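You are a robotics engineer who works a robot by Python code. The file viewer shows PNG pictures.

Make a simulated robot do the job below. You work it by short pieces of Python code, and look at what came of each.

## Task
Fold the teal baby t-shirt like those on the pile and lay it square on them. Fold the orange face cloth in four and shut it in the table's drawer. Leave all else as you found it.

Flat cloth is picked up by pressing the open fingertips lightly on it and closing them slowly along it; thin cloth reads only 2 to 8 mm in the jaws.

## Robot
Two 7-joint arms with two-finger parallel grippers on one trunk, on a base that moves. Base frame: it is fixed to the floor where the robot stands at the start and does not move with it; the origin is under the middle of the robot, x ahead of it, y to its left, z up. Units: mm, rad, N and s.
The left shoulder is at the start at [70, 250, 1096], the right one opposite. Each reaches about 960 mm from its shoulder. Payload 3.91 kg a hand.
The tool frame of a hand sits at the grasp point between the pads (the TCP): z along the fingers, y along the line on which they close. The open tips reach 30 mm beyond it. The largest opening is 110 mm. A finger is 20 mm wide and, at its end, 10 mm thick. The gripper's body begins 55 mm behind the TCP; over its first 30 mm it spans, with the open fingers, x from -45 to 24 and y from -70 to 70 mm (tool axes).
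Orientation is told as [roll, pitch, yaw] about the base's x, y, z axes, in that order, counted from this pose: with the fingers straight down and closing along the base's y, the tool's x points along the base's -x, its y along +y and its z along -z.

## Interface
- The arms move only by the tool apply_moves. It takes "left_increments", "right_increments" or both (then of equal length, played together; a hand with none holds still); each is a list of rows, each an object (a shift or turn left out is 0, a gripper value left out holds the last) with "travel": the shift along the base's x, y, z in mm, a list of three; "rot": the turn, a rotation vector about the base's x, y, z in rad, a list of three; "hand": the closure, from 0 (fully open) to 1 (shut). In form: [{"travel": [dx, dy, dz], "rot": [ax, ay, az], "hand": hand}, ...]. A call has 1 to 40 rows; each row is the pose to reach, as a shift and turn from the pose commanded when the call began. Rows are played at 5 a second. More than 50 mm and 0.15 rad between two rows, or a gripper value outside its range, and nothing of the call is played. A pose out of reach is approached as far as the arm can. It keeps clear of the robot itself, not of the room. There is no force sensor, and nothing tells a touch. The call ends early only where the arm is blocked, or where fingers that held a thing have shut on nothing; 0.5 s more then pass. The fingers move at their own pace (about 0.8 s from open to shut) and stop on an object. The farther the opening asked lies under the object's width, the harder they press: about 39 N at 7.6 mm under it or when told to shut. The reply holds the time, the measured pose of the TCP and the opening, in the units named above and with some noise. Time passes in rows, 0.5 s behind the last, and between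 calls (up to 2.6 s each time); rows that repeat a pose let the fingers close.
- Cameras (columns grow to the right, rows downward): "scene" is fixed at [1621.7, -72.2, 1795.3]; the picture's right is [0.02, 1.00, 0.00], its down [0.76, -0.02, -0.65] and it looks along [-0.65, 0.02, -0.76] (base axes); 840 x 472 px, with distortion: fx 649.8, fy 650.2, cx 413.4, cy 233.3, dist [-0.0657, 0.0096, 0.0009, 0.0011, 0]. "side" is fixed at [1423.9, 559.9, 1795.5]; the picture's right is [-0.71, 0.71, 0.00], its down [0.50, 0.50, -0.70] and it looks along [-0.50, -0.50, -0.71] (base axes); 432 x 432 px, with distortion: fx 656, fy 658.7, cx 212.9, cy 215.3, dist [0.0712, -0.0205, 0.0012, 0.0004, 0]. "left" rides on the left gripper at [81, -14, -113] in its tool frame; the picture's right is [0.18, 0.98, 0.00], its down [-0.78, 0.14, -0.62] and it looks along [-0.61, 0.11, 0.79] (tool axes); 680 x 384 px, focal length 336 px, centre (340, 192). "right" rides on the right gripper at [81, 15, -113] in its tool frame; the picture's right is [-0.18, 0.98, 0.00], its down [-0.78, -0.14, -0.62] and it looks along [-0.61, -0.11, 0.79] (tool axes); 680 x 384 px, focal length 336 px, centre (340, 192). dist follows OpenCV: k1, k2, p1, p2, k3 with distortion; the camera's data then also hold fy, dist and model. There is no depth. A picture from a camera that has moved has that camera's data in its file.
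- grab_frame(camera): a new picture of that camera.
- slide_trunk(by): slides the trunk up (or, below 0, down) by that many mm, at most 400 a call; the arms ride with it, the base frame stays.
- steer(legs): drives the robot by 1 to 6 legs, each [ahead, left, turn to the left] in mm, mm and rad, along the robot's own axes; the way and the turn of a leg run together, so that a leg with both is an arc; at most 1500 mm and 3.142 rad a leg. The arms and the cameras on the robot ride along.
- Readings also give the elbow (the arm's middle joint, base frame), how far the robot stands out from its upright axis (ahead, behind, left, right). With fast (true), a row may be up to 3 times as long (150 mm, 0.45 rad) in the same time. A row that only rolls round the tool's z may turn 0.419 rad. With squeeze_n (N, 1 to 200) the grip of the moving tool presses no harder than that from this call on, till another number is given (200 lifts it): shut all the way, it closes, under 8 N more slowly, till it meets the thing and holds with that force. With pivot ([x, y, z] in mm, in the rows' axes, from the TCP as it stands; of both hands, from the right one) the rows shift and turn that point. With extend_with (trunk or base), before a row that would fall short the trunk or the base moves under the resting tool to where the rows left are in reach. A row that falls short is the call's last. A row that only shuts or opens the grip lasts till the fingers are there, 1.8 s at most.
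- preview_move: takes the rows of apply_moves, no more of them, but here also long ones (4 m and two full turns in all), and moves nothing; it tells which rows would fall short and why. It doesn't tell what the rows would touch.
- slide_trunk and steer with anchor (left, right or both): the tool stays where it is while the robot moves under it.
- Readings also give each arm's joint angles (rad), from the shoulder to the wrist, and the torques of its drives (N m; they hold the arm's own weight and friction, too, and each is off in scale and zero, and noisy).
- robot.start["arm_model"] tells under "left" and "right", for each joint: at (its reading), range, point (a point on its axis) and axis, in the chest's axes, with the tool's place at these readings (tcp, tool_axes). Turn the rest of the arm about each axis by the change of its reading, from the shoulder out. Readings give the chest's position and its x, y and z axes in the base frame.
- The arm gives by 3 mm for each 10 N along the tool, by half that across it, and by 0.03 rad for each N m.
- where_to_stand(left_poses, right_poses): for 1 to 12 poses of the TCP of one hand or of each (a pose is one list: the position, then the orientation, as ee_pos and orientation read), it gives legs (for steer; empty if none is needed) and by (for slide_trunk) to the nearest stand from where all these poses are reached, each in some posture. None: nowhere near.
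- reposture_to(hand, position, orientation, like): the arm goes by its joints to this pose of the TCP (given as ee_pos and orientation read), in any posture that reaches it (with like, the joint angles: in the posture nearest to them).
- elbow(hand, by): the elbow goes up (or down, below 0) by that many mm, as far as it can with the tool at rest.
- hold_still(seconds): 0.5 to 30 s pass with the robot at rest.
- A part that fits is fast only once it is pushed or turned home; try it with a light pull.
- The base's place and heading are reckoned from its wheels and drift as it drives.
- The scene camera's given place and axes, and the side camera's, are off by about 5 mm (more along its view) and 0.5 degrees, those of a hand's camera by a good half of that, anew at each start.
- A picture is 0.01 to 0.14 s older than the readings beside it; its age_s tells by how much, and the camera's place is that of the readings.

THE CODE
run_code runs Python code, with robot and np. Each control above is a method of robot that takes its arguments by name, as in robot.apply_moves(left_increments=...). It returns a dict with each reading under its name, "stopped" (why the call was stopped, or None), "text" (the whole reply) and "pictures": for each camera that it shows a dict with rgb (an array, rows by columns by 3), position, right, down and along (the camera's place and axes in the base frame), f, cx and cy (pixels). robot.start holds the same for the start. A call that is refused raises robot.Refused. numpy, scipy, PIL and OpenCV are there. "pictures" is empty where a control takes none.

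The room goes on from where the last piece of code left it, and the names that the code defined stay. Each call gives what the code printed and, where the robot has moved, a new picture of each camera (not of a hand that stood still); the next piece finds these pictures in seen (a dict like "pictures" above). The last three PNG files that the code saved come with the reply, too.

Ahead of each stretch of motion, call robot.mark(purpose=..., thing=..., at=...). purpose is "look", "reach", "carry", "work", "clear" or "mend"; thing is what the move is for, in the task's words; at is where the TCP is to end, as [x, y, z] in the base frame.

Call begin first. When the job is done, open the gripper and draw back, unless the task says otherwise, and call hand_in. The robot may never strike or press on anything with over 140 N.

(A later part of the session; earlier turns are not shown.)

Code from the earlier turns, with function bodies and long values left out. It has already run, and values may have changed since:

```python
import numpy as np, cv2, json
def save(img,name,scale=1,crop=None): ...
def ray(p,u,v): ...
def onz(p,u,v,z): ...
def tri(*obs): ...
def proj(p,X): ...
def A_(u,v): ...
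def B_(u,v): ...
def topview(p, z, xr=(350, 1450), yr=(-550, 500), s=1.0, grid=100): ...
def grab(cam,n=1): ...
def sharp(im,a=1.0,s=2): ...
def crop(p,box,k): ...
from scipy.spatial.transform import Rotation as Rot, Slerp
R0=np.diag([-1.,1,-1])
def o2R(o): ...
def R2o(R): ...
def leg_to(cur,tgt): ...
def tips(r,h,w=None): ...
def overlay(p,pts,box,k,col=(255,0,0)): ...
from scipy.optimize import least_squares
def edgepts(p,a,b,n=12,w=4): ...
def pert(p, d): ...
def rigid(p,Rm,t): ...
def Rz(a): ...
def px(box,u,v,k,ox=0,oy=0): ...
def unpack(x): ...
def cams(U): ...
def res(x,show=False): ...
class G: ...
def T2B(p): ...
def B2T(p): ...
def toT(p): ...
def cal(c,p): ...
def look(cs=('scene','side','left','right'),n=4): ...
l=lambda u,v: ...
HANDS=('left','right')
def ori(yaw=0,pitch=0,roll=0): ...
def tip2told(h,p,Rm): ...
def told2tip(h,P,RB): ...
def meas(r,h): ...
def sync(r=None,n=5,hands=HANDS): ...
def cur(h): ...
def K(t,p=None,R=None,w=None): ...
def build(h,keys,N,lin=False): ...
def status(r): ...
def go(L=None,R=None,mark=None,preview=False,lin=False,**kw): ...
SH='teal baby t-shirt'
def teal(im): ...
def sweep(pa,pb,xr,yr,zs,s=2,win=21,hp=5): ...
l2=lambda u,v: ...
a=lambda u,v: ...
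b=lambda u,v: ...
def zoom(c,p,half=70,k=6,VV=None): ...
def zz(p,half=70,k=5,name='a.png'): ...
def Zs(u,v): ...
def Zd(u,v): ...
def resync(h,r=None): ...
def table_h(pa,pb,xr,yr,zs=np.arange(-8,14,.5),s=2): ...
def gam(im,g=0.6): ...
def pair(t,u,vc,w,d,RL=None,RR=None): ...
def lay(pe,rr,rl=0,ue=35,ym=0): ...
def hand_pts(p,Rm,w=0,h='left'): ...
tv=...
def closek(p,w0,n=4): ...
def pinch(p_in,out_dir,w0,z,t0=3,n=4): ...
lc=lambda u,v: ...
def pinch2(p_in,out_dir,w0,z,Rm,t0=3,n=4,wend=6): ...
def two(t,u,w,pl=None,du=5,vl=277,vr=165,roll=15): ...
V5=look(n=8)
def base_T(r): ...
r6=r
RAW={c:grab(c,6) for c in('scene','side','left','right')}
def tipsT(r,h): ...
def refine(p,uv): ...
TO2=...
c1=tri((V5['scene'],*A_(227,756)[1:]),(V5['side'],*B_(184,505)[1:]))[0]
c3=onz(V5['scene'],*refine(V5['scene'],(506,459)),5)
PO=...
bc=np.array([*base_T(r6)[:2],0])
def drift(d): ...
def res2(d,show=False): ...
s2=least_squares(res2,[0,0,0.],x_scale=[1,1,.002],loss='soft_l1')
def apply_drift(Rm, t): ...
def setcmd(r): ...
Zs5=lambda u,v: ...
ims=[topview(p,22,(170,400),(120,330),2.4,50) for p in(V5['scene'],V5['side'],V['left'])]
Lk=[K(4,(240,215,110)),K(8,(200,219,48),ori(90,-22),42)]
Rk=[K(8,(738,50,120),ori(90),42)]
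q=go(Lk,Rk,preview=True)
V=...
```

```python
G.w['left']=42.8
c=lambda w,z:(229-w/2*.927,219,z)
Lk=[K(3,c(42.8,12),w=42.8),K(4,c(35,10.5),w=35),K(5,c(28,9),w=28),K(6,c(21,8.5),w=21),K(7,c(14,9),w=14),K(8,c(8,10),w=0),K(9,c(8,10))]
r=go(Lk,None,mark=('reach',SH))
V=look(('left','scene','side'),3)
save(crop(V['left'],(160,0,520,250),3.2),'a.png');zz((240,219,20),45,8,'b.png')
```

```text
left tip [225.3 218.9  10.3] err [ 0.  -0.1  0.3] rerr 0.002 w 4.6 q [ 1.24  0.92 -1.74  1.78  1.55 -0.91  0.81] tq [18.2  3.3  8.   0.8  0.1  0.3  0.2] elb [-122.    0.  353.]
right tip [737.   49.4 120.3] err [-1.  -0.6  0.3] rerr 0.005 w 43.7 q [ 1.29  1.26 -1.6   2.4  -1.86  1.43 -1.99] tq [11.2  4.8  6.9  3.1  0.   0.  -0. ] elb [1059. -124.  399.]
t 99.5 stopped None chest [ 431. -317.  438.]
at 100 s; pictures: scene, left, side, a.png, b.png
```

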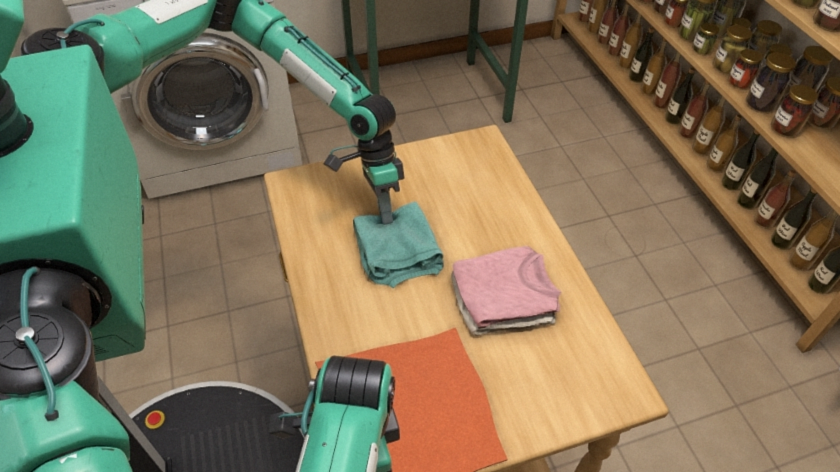

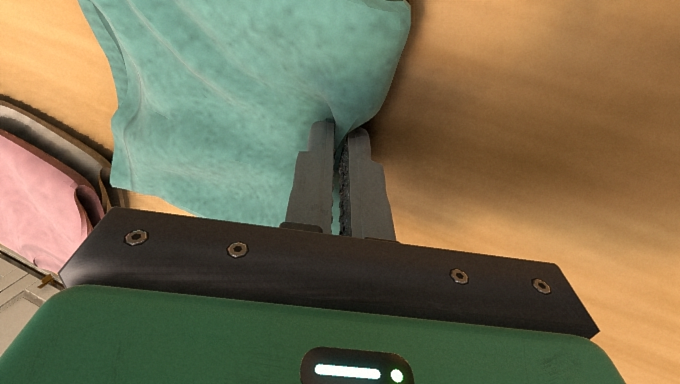

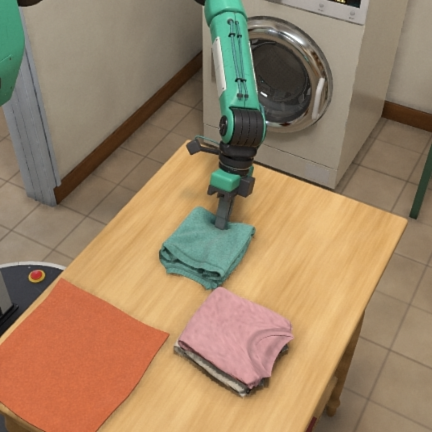

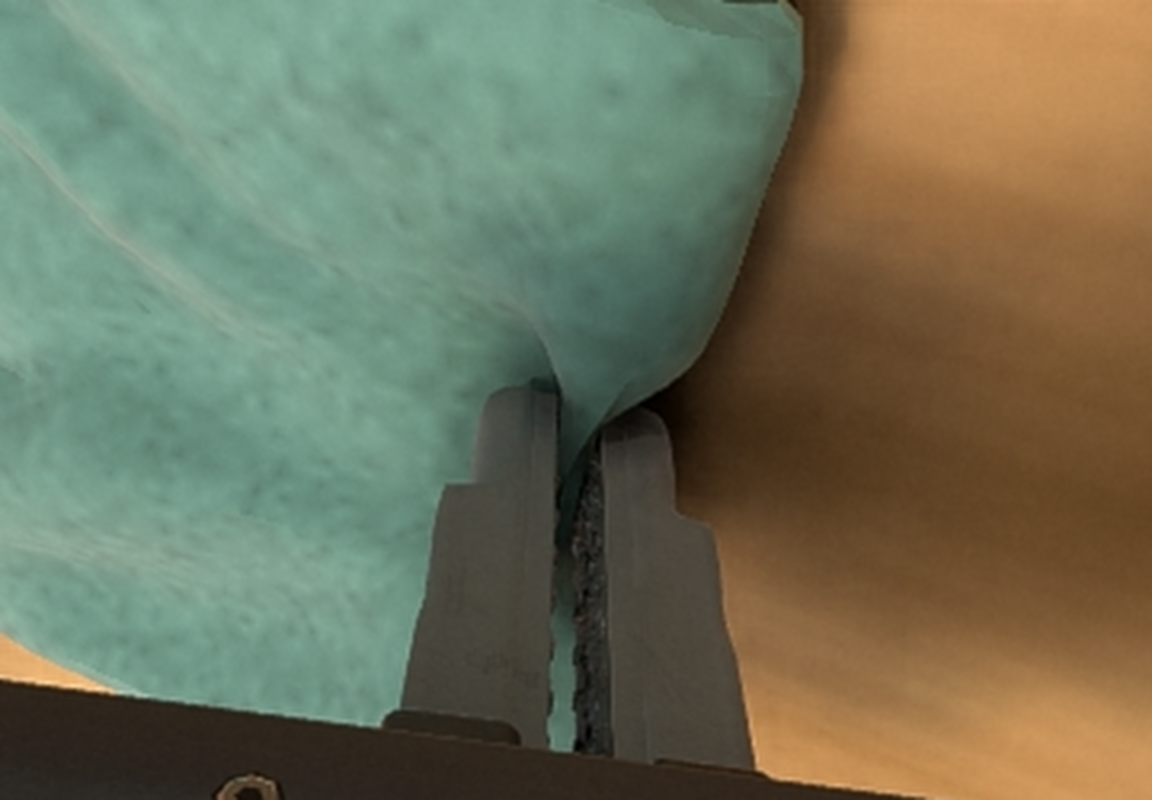

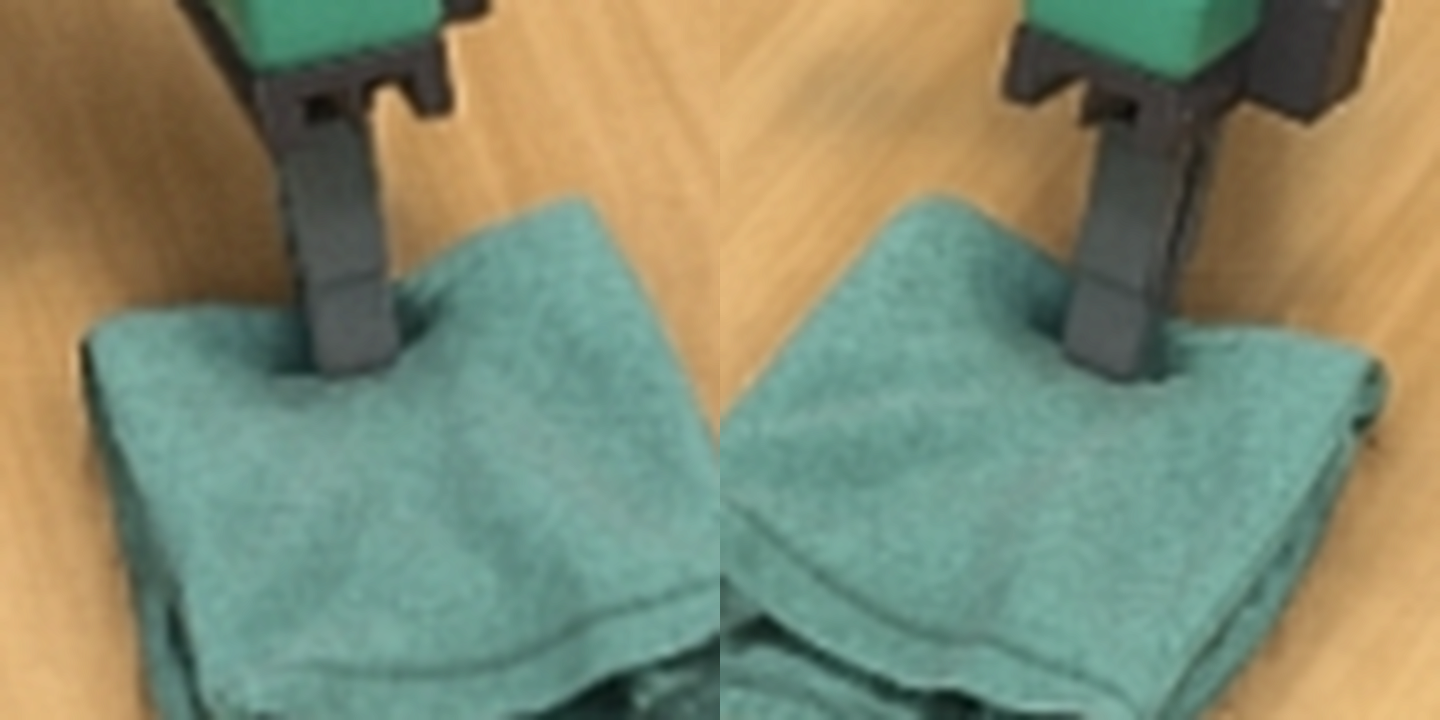

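```python
Lk=[K(3,(222,212,60)),K(6,(252,208,130)),K(9,(300,208,190),ori(90,-3)),K(11,(330,220,225),ori(82,0)),K(21,(445,370,228),ori(-3,0,8))]
q=go(Lk,None,preview=True)
if 'every row' in q['text']:
    r=go(Lk,None,mark=('carry',SH))
    V=look();zz((445,370,130),80,4.5,'b.png')
```

```text
{'left': array([27.978,  0.149])}
every row is in reach
left tip [443.5 369.7 228.1] err [-1.5 -0.3  0.1] rerr 0.001 w 3.5 q [ 1.64  0.21 -1.66  1.3   1.53 -1.45 -0.51] tq [29.   0.2  9.  -1.  -0.1 -0.1  0.1] elb [124. 149. 465.]
right tip [738.1  49.4 120.1] err [ 0.1 -0.6  0.1] rerr 0.005 w 43.7 q [ 1.31  1.26 -1.63  2.4  -1.86  1.42 -1.99] tq [10.7  3.7  7.3  3.1  0.   0.  -0. ] elb [1059. -123.  402.]
t 104.9 stopped None chest [ 432. -315.  438.]
at 105 s; pictures: scene, left, side, b.png
```

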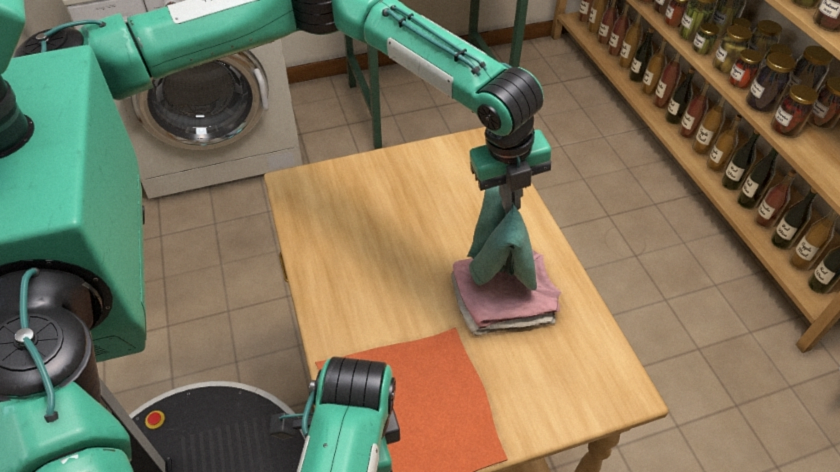

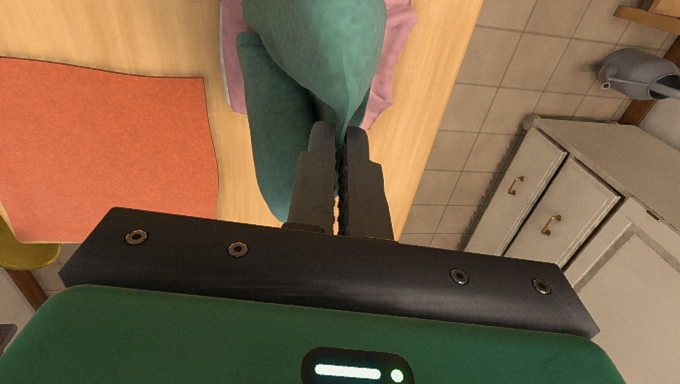

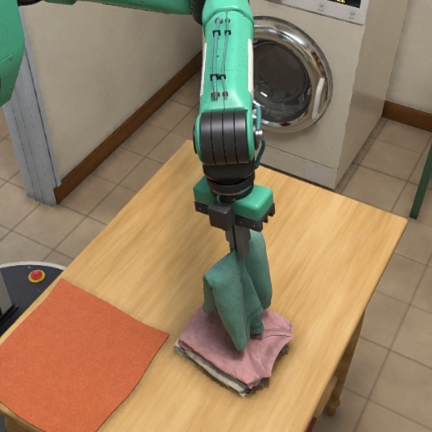

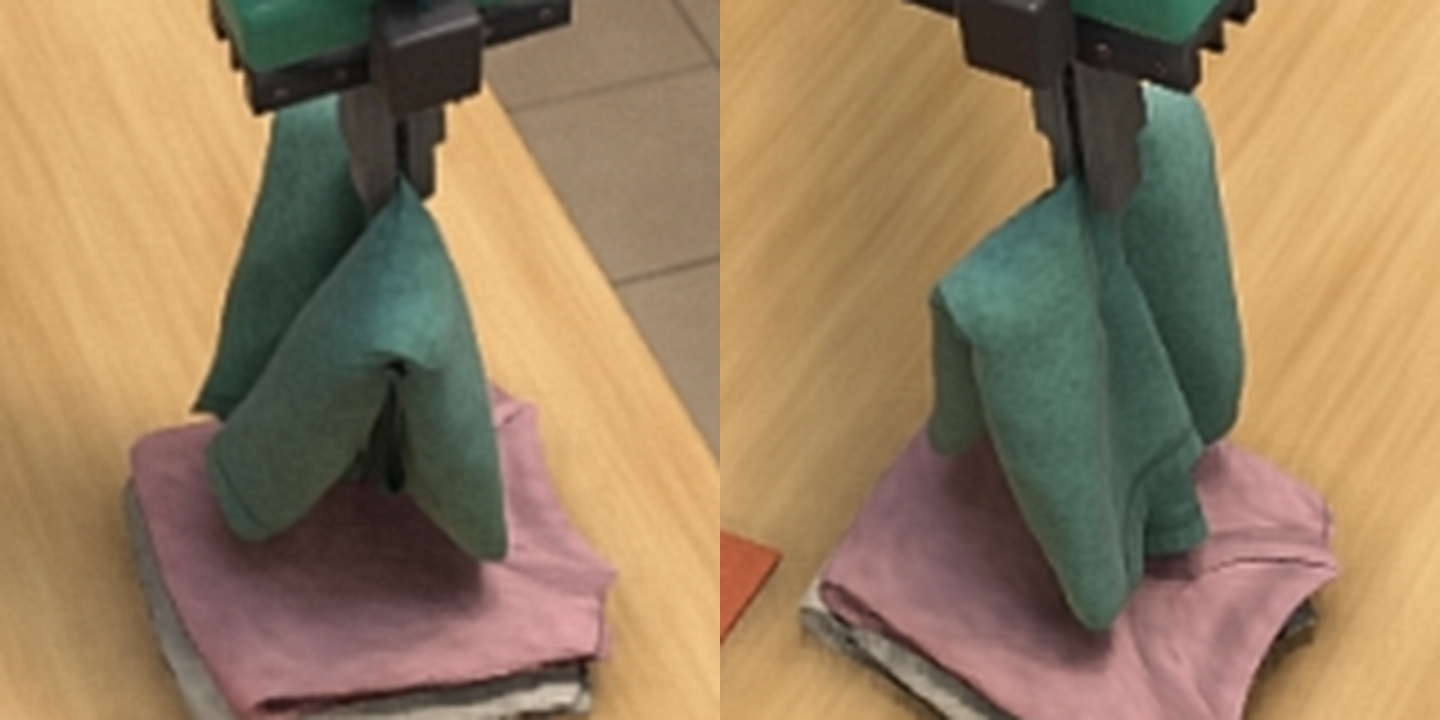

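```python
print('collar shoulder',tri(Zs(490,555),Zd(1100,628)));print('hem corner',tri(Zs(245,538),Zd(950,452)));print('fold end',tri(Zs(395,362),Zd(938,292)))
print('hem far corner',onz(*Zs(197,410),90).round(),onz(*Zs(197,410),70).round())
for v,w,ro in[(490,235,50),(500,235,55),(510,235,60)]:
    Lk=[K(8,(462,v,w),ori(-3,0,ro))];q=go(Lk,None,preview=True)
```

```text
collar shoulder (array([501.1, 408.3,  62.8]), [0.9, 0.9])
hem corner (array([461.6, 320.4,  62.2]), [1.1, 1.1])
fold end (array([509.7, 344.1, 221. ]), [2.8, 2.8])
hem far corner [417. 315.  90.] [403. 322.  70.]
{'left': array([19.938,  0.092])}
every row is in reach
{'left': array([21.563,  0.103])}
every row is in reach
{'left': array([23.219,  0.113])}
every row is in reach
at 106 s; pictures: scene, side
```

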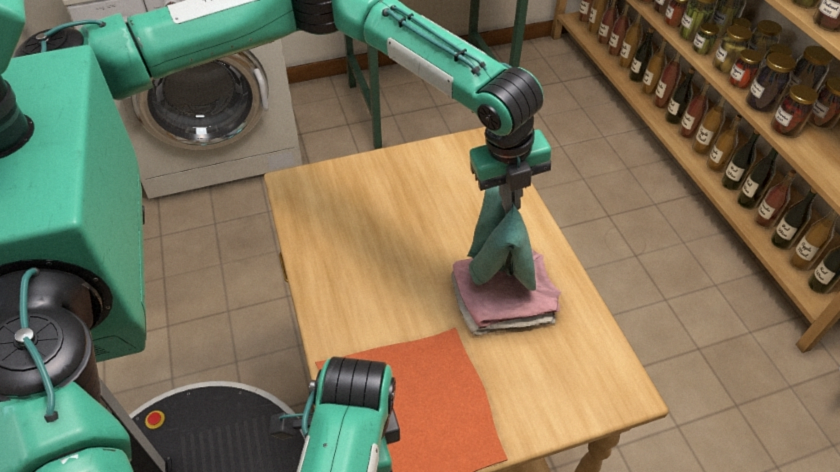

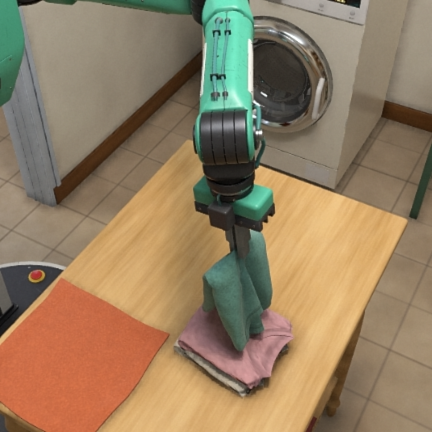

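```python
r=go([K(9,(464,480,232),ori(-3,0,60))],None,mark=('carry',SH))
V=look();zz((464,480,130),80,4.5,'b.png')
```

```text
left tip [463.  479.6 231.8] err [-1.  -0.4 -0.2] rerr 0.003 w 3.5 q [ 1.63  0.18 -1.9   1.42  0.55 -1.13  0.07] tq [27.7  0.1  8.8 -2.8 -0.6 -0.   0.2] elb [136. 151. 454.]
right tip [738.1  49.4 120.1] err [ 0.1 -0.6  0.1] rerr 0.005 w 43.7 q [ 1.32  1.26 -1.63  2.4  -1.85  1.42 -1.99] tq [10.5  3.5  7.2  3.  -0.  -0.   0. ] elb [1059. -123.  401.]
t 108.0 stopped None chest [ 432. -315.  437.]
at 108 s; pictures: scene, left, side, b.png
```

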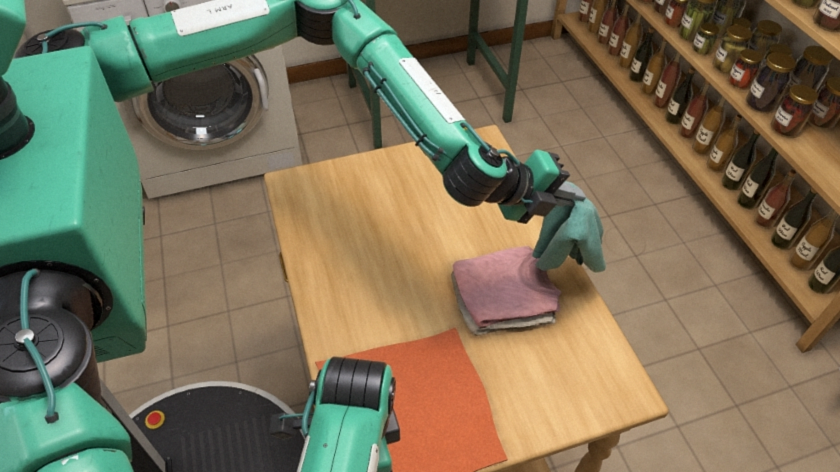

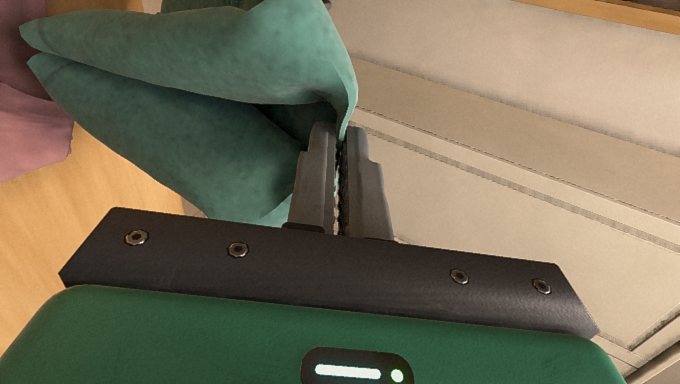

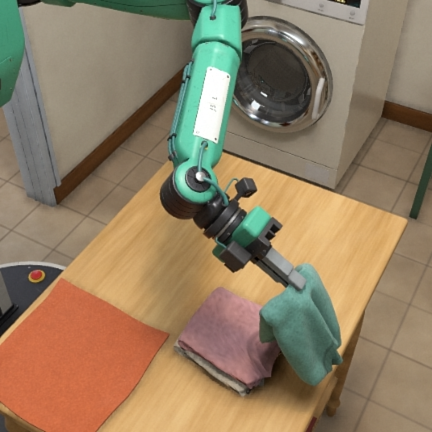

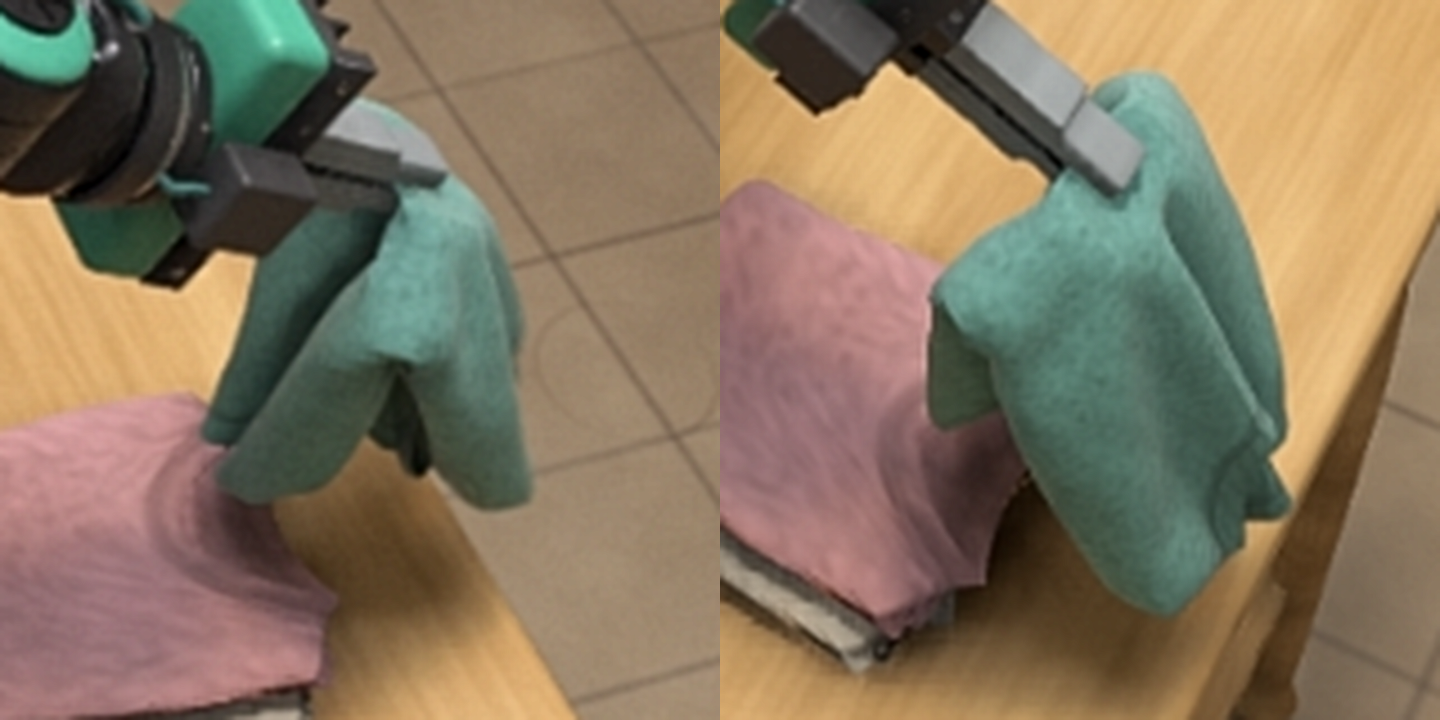

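```python
Lk=[K(7,(395,300,228),ori(0,0,12)),K(16,(320,32,200),ori(0,0,-2)),K(18,(320,48,170)),K(21,(320,110,150)),K(24,(320,180,105),ori(0,0,-8)),K(27,(320,235,52)),K(30,(320,262,19),ori(0,0,-30))]
q=go(Lk,None,preview=True)
if 'every row' in q['text']:
    r=go(Lk,None,mark=('mend',SH))
    V=look();zz((320,190,20),60,6,'b.png');tv(z=22,xr=(200,450),yr=(50,330),s=2.5)
```

```text
{'left': array([40.33,  0.12])}
every row is in reach
left tip [318.5 262.1  18.8] err [-1.5  0.1 -0.2] rerr 0.003 w 3.2 q [ 1.33  0.34 -1.78  1.14  1.86 -1.57 -0.78] tq [27.6  0.6  8.1 -0.2  0.4 -0.3  0.3] elb [ 72. 126. 342.]
right tip [738.2  49.6 119.9] err [ 0.2 -0.4 -0.1] rerr 0.005 w 43.7 q [ 1.31  1.26 -1.63  2.4  -1.86  1.42 -1.99] tq [10.9  4.2  7.2  3.  -0.  -0.1 -0.1] elb [1059. -124.  402.]
t 115.4 stopped None chest [ 432. -315.  438.]
at 116 s; pictures: scene, left, side, b.png, a.png
```

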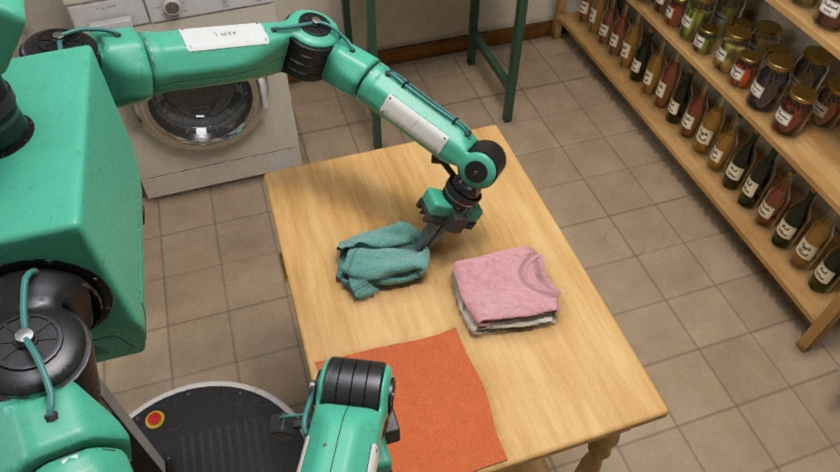

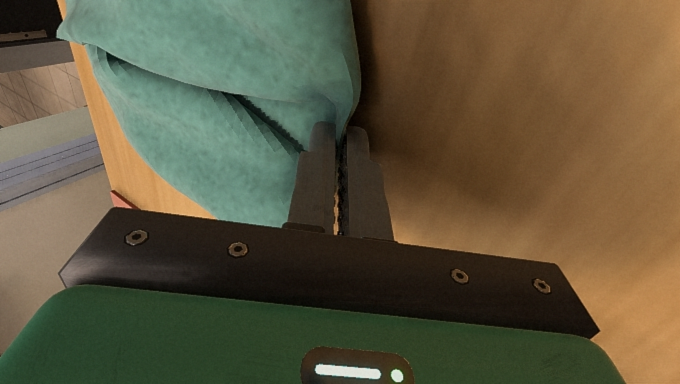

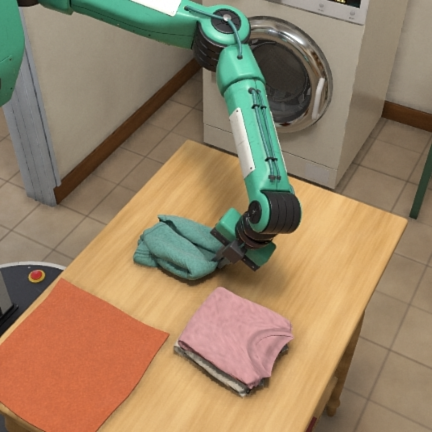

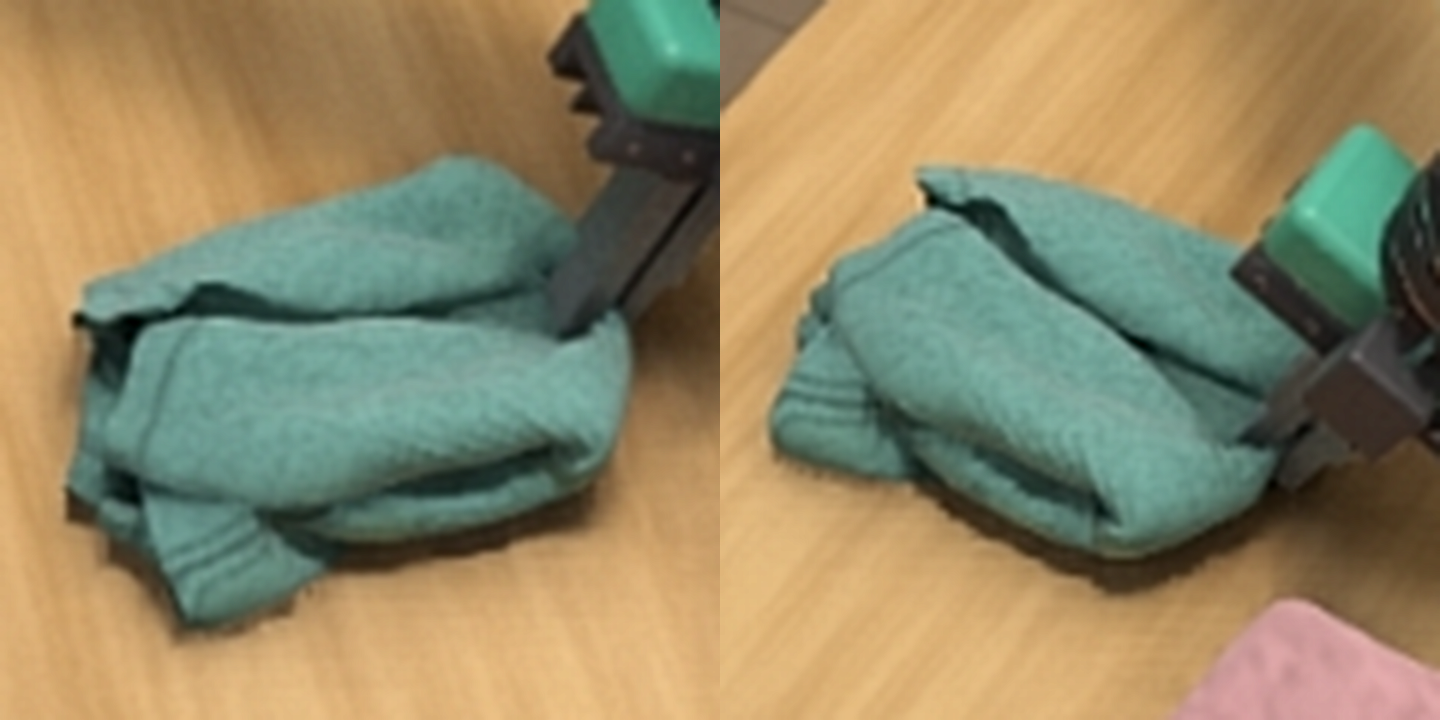

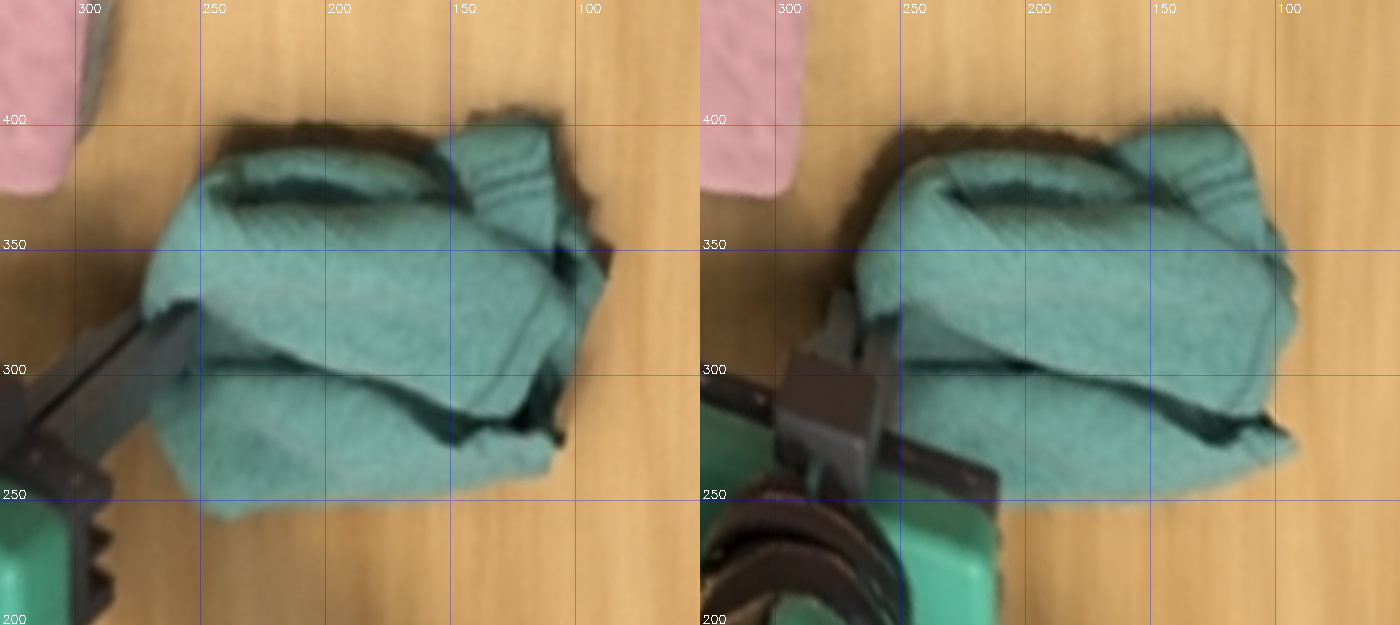

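```python
Lk=[K(1,(320,263,18),ori(0,0,-30),26),K(4,(318,288,62),ori(0,0,-26)),K(9,(250,200,125)),K(14,(205,130,110),ori(60,0,0),44)]
Rk=[K(4,(738,50,120),ori(90)),K(14,(450,100,130),ori(90),44)]
q=go(Lk,Rk,preview=True)
if 'every row' in q['text']:
    r=go(Lk,Rk,mark=('mend',SH))
    V=look();zz((320,190,20),55,6.5,'b.png');save(np.vstack([crop(V['left'],(0,0,480,240),2.6),crop(V['right'],(200,0,680,240),2.6)]),'a.png')
```

```text
{'left': array([33.434,  0.113]), 'right': array([43.287,  0.   ])}
every row is in reach
left tip [203.6 130.  110.2] err [-1.4  0.   0.2] rerr 0.004 w 44.4 q [ 1.56  0.95 -1.88  2.19  1.36 -1.31  0.76] tq [17.6  0.   8.4 -0.4 -0.  -0.1  0.2] elb [-130.    5.  428.]
right tip [449.6  99.9 130.8] err [-0.4 -0.1  0.8] rerr 0.005 w 43.7 q [ 1.34  0.38 -1.58  2.07 -1.81  1.59 -1.46] tq [20.4  0.4  9.2  3.   0.1 -0.  -0. ] elb [817. 113. 351.]
t 119.5 stopped None chest [ 430. -316.  438.]
at 120 s; pictures: scene, right, left, side, b.png, a.png
```

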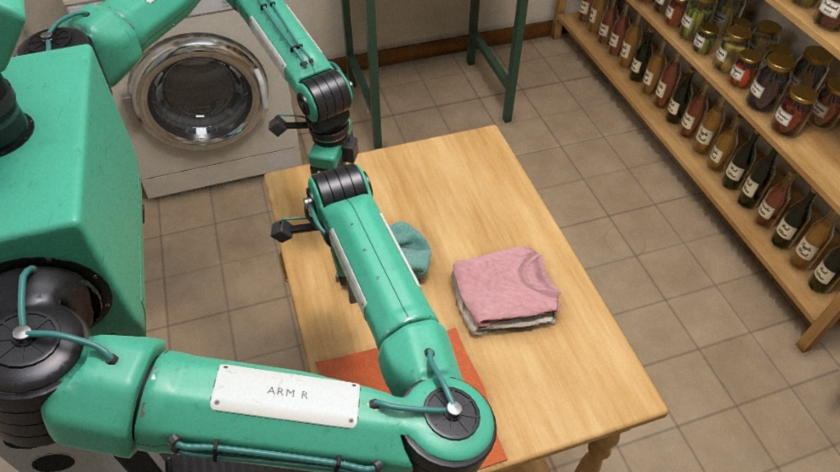

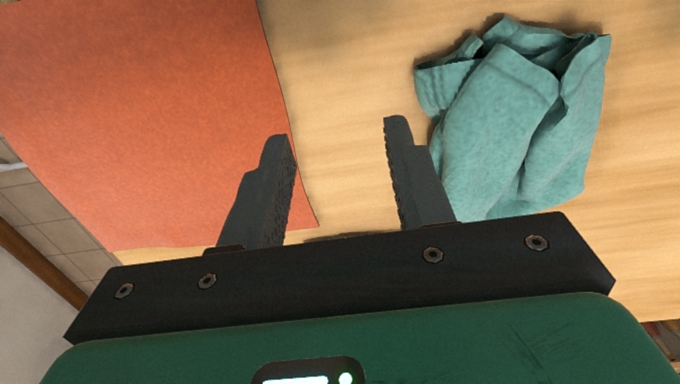

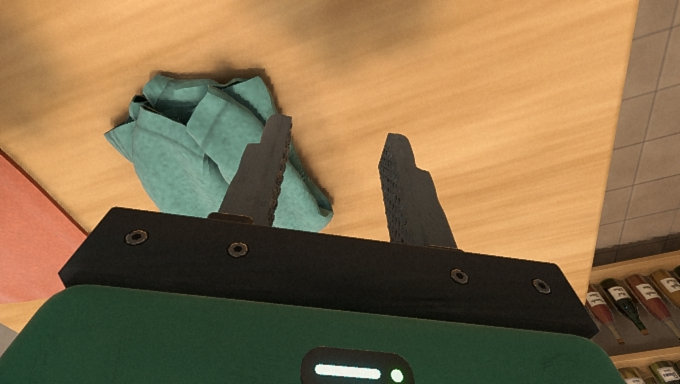

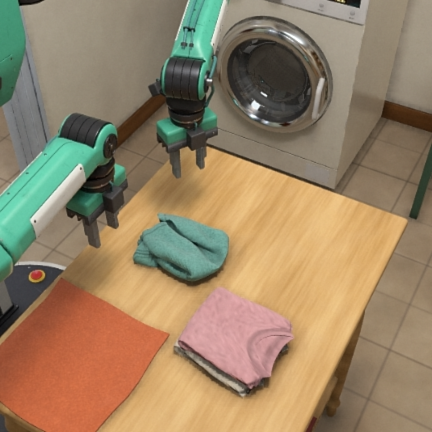

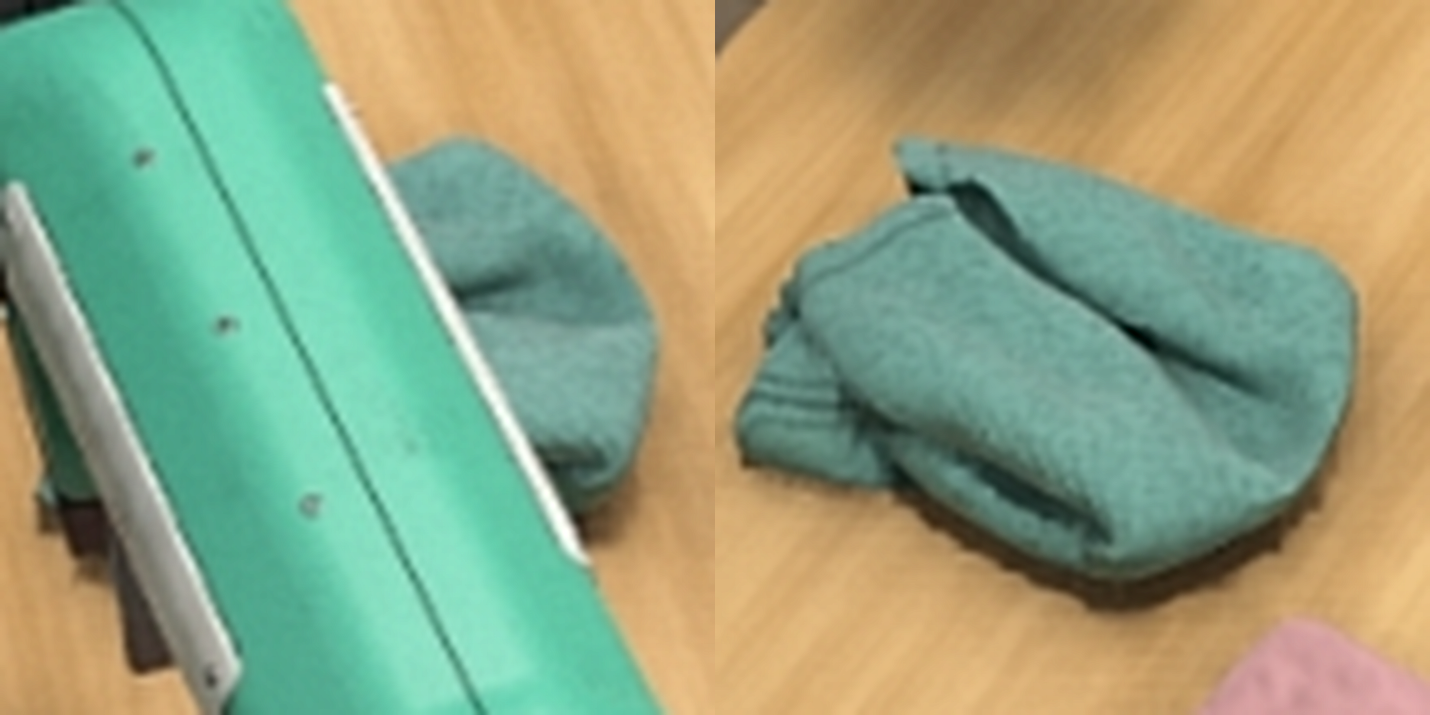

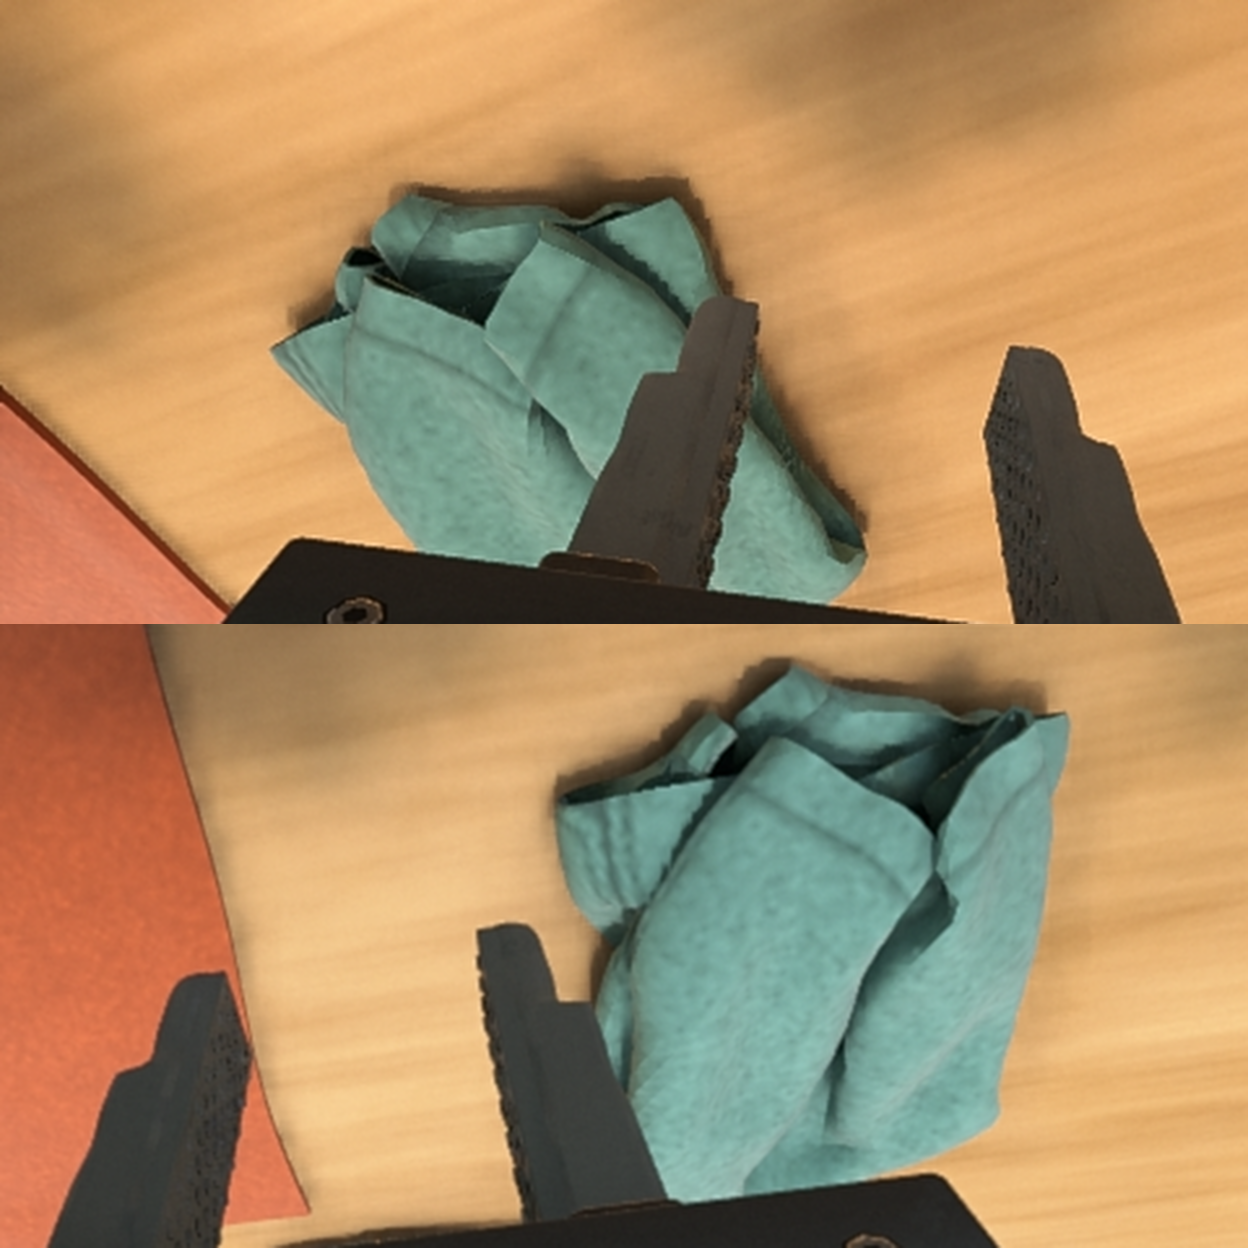

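```python
V7=V
lc=lambda u,v:(V['left'],*px((0,0),u,v,2.6));rc=lambda u,v:(V['right'],*px((200,0),u,v,2.6,0,624))
for n,o in dict(hemL=(lc(543,225),rc(1022,712),Zd(897,143)),hemR=(lc(372,278),rc(778,737),Zd(803,262)),ridgeL=(lc(485,325),rc(940,835)),ridgeR=(rc(936,850),Zd(945,198)),shL=(lc(672,198),rc(1068,714)),neckR=(lc(415,193),rc(792,666)),shR=(lc(272,347),rc(560,802),Zd(740,425)),foldL=(lc(865,555),rc(998,1110)),bit=(lc(350,250),rc(712,712))).items(): print(n,tri(*o))
save(gam(sharp(crop(V['left'],(90,55,300,215),6),.8,5),.8),'a.png');save(gam(sharp(crop(V['right'],(405,5,625,225),5),.8,4),.8),'b.png')
```

```text
hemL (array([283. , 101.8,  39. ]), [1.4, 1.9, 1.7])
hemR (array([337.3, 100.3,  32. ]), [1.3, 2.6, 2.2])
ridgeL (array([305.2, 120.9,  51.3]), [4.5, 4.5])
ridgeR (array([302.8, 131.4,  48.2]), [0.3, 0.3])
shL (array([256.6, 113.5,  14.6]), [1.0, 1.0])
neckR (array([327.5,  90.4,   4.3]), [0.9, 0.9])
shR (array([391.5, 112. ,  16.8]), [1.4, 2.4, 1.8])
foldL (array([248.7, 244.4,  25.5]), [0.9, 0.9])
bit (array([350.8,  96.4,  11.8]), [0.7, 0.7])
at 120 s; pictures: a.png, b.png
```

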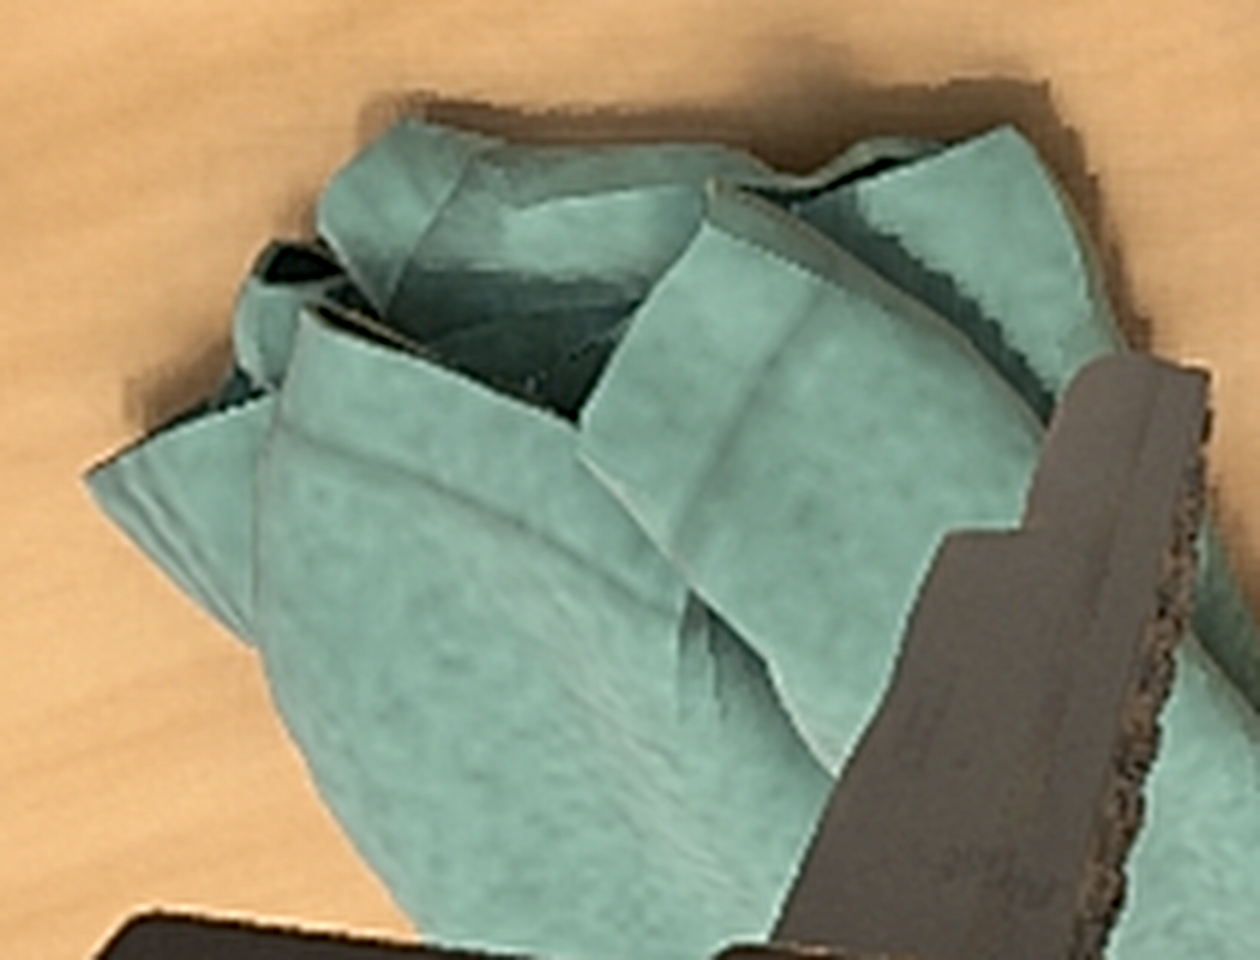

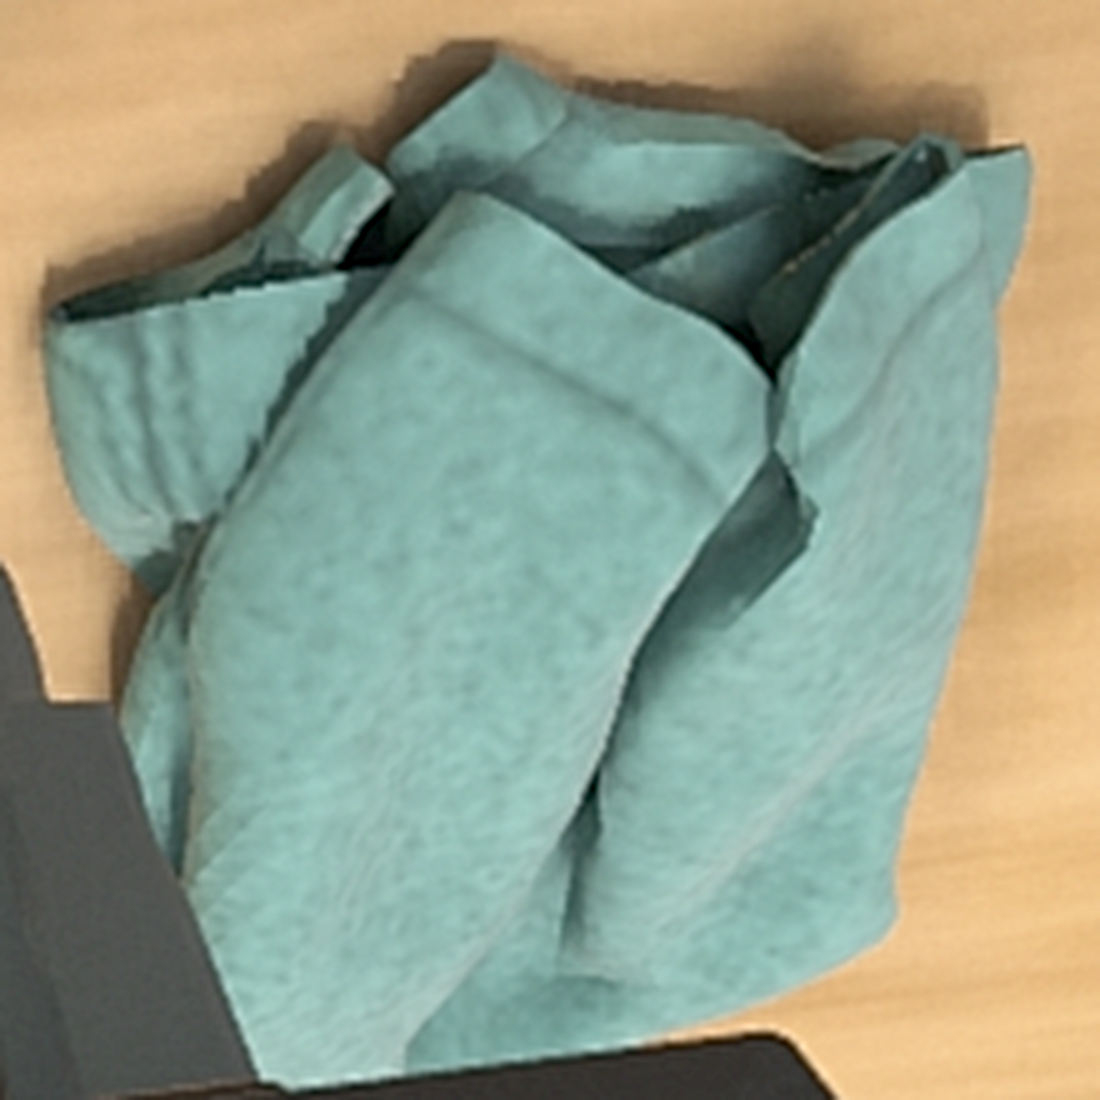

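```python
def ori2(tilt=0,lean=0,yaw=0,spin=0):
    """fingers tilted toward +v by tilt, wrist leaning toward +u by lean, then turned by yaw; spin about the fingers"""
    return Rz(np.radians(yaw))@Rot.from_euler('y',lean,degrees=True).as_matrix()@Rot.from_euler('x',tilt,degrees=True).as_matrix()@Rz(np.radians(spin))@R0
G.w['left']=44.4;G.w['right']=43.7
RR=ori2(42,25);f=RR[:,2];c0=np.array([335,116,35.])
Rk=[K(6,(400,80,110)),K(13,c0-42*f,RR,40),K(16,c0,RR,40)]
q=go(None,Rk,preview=True)
if 'every row' in q['text']:
    r=go(None,Rk,mark=('mend',SH))
    V=look();zz((335,120,35),45,8,'b.png');save(np.hstack([crop(V['left'],(60,20,320,230),2.7),crop(V['right'],(210,20,470,230),2.7)]),'a.png')
```

```text
{'right': array([18.351,  0.145])}
every row is in reach
left tip [203.8 129.9 109.9] err [-1.2 -0.1 -0.1] rerr 0.004 w 44.4 q [ 1.56  0.95 -1.88  2.19  1.36 -1.31  0.76] tq [18.7  1.2  7.6  0.9  0.  -0.2  0.1] elb [-129.    5.  428.]
right tip [335.4 115.5  35.1] err [ 0.4 -0.5  0.1] rerr 0.002 w 40.7 q [ 1.47 -0.04 -2.27  2.05 -2.86  1.36  1.16] tq [18.8 -0.3  7.6  3.6 -0.6  0.4 -0.1] elb [658. 143. 386.]
t 123.3 stopped None chest [ 429. -315.  438.]
at 123 s; pictures: scene, right, side, b.png, a.png
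```

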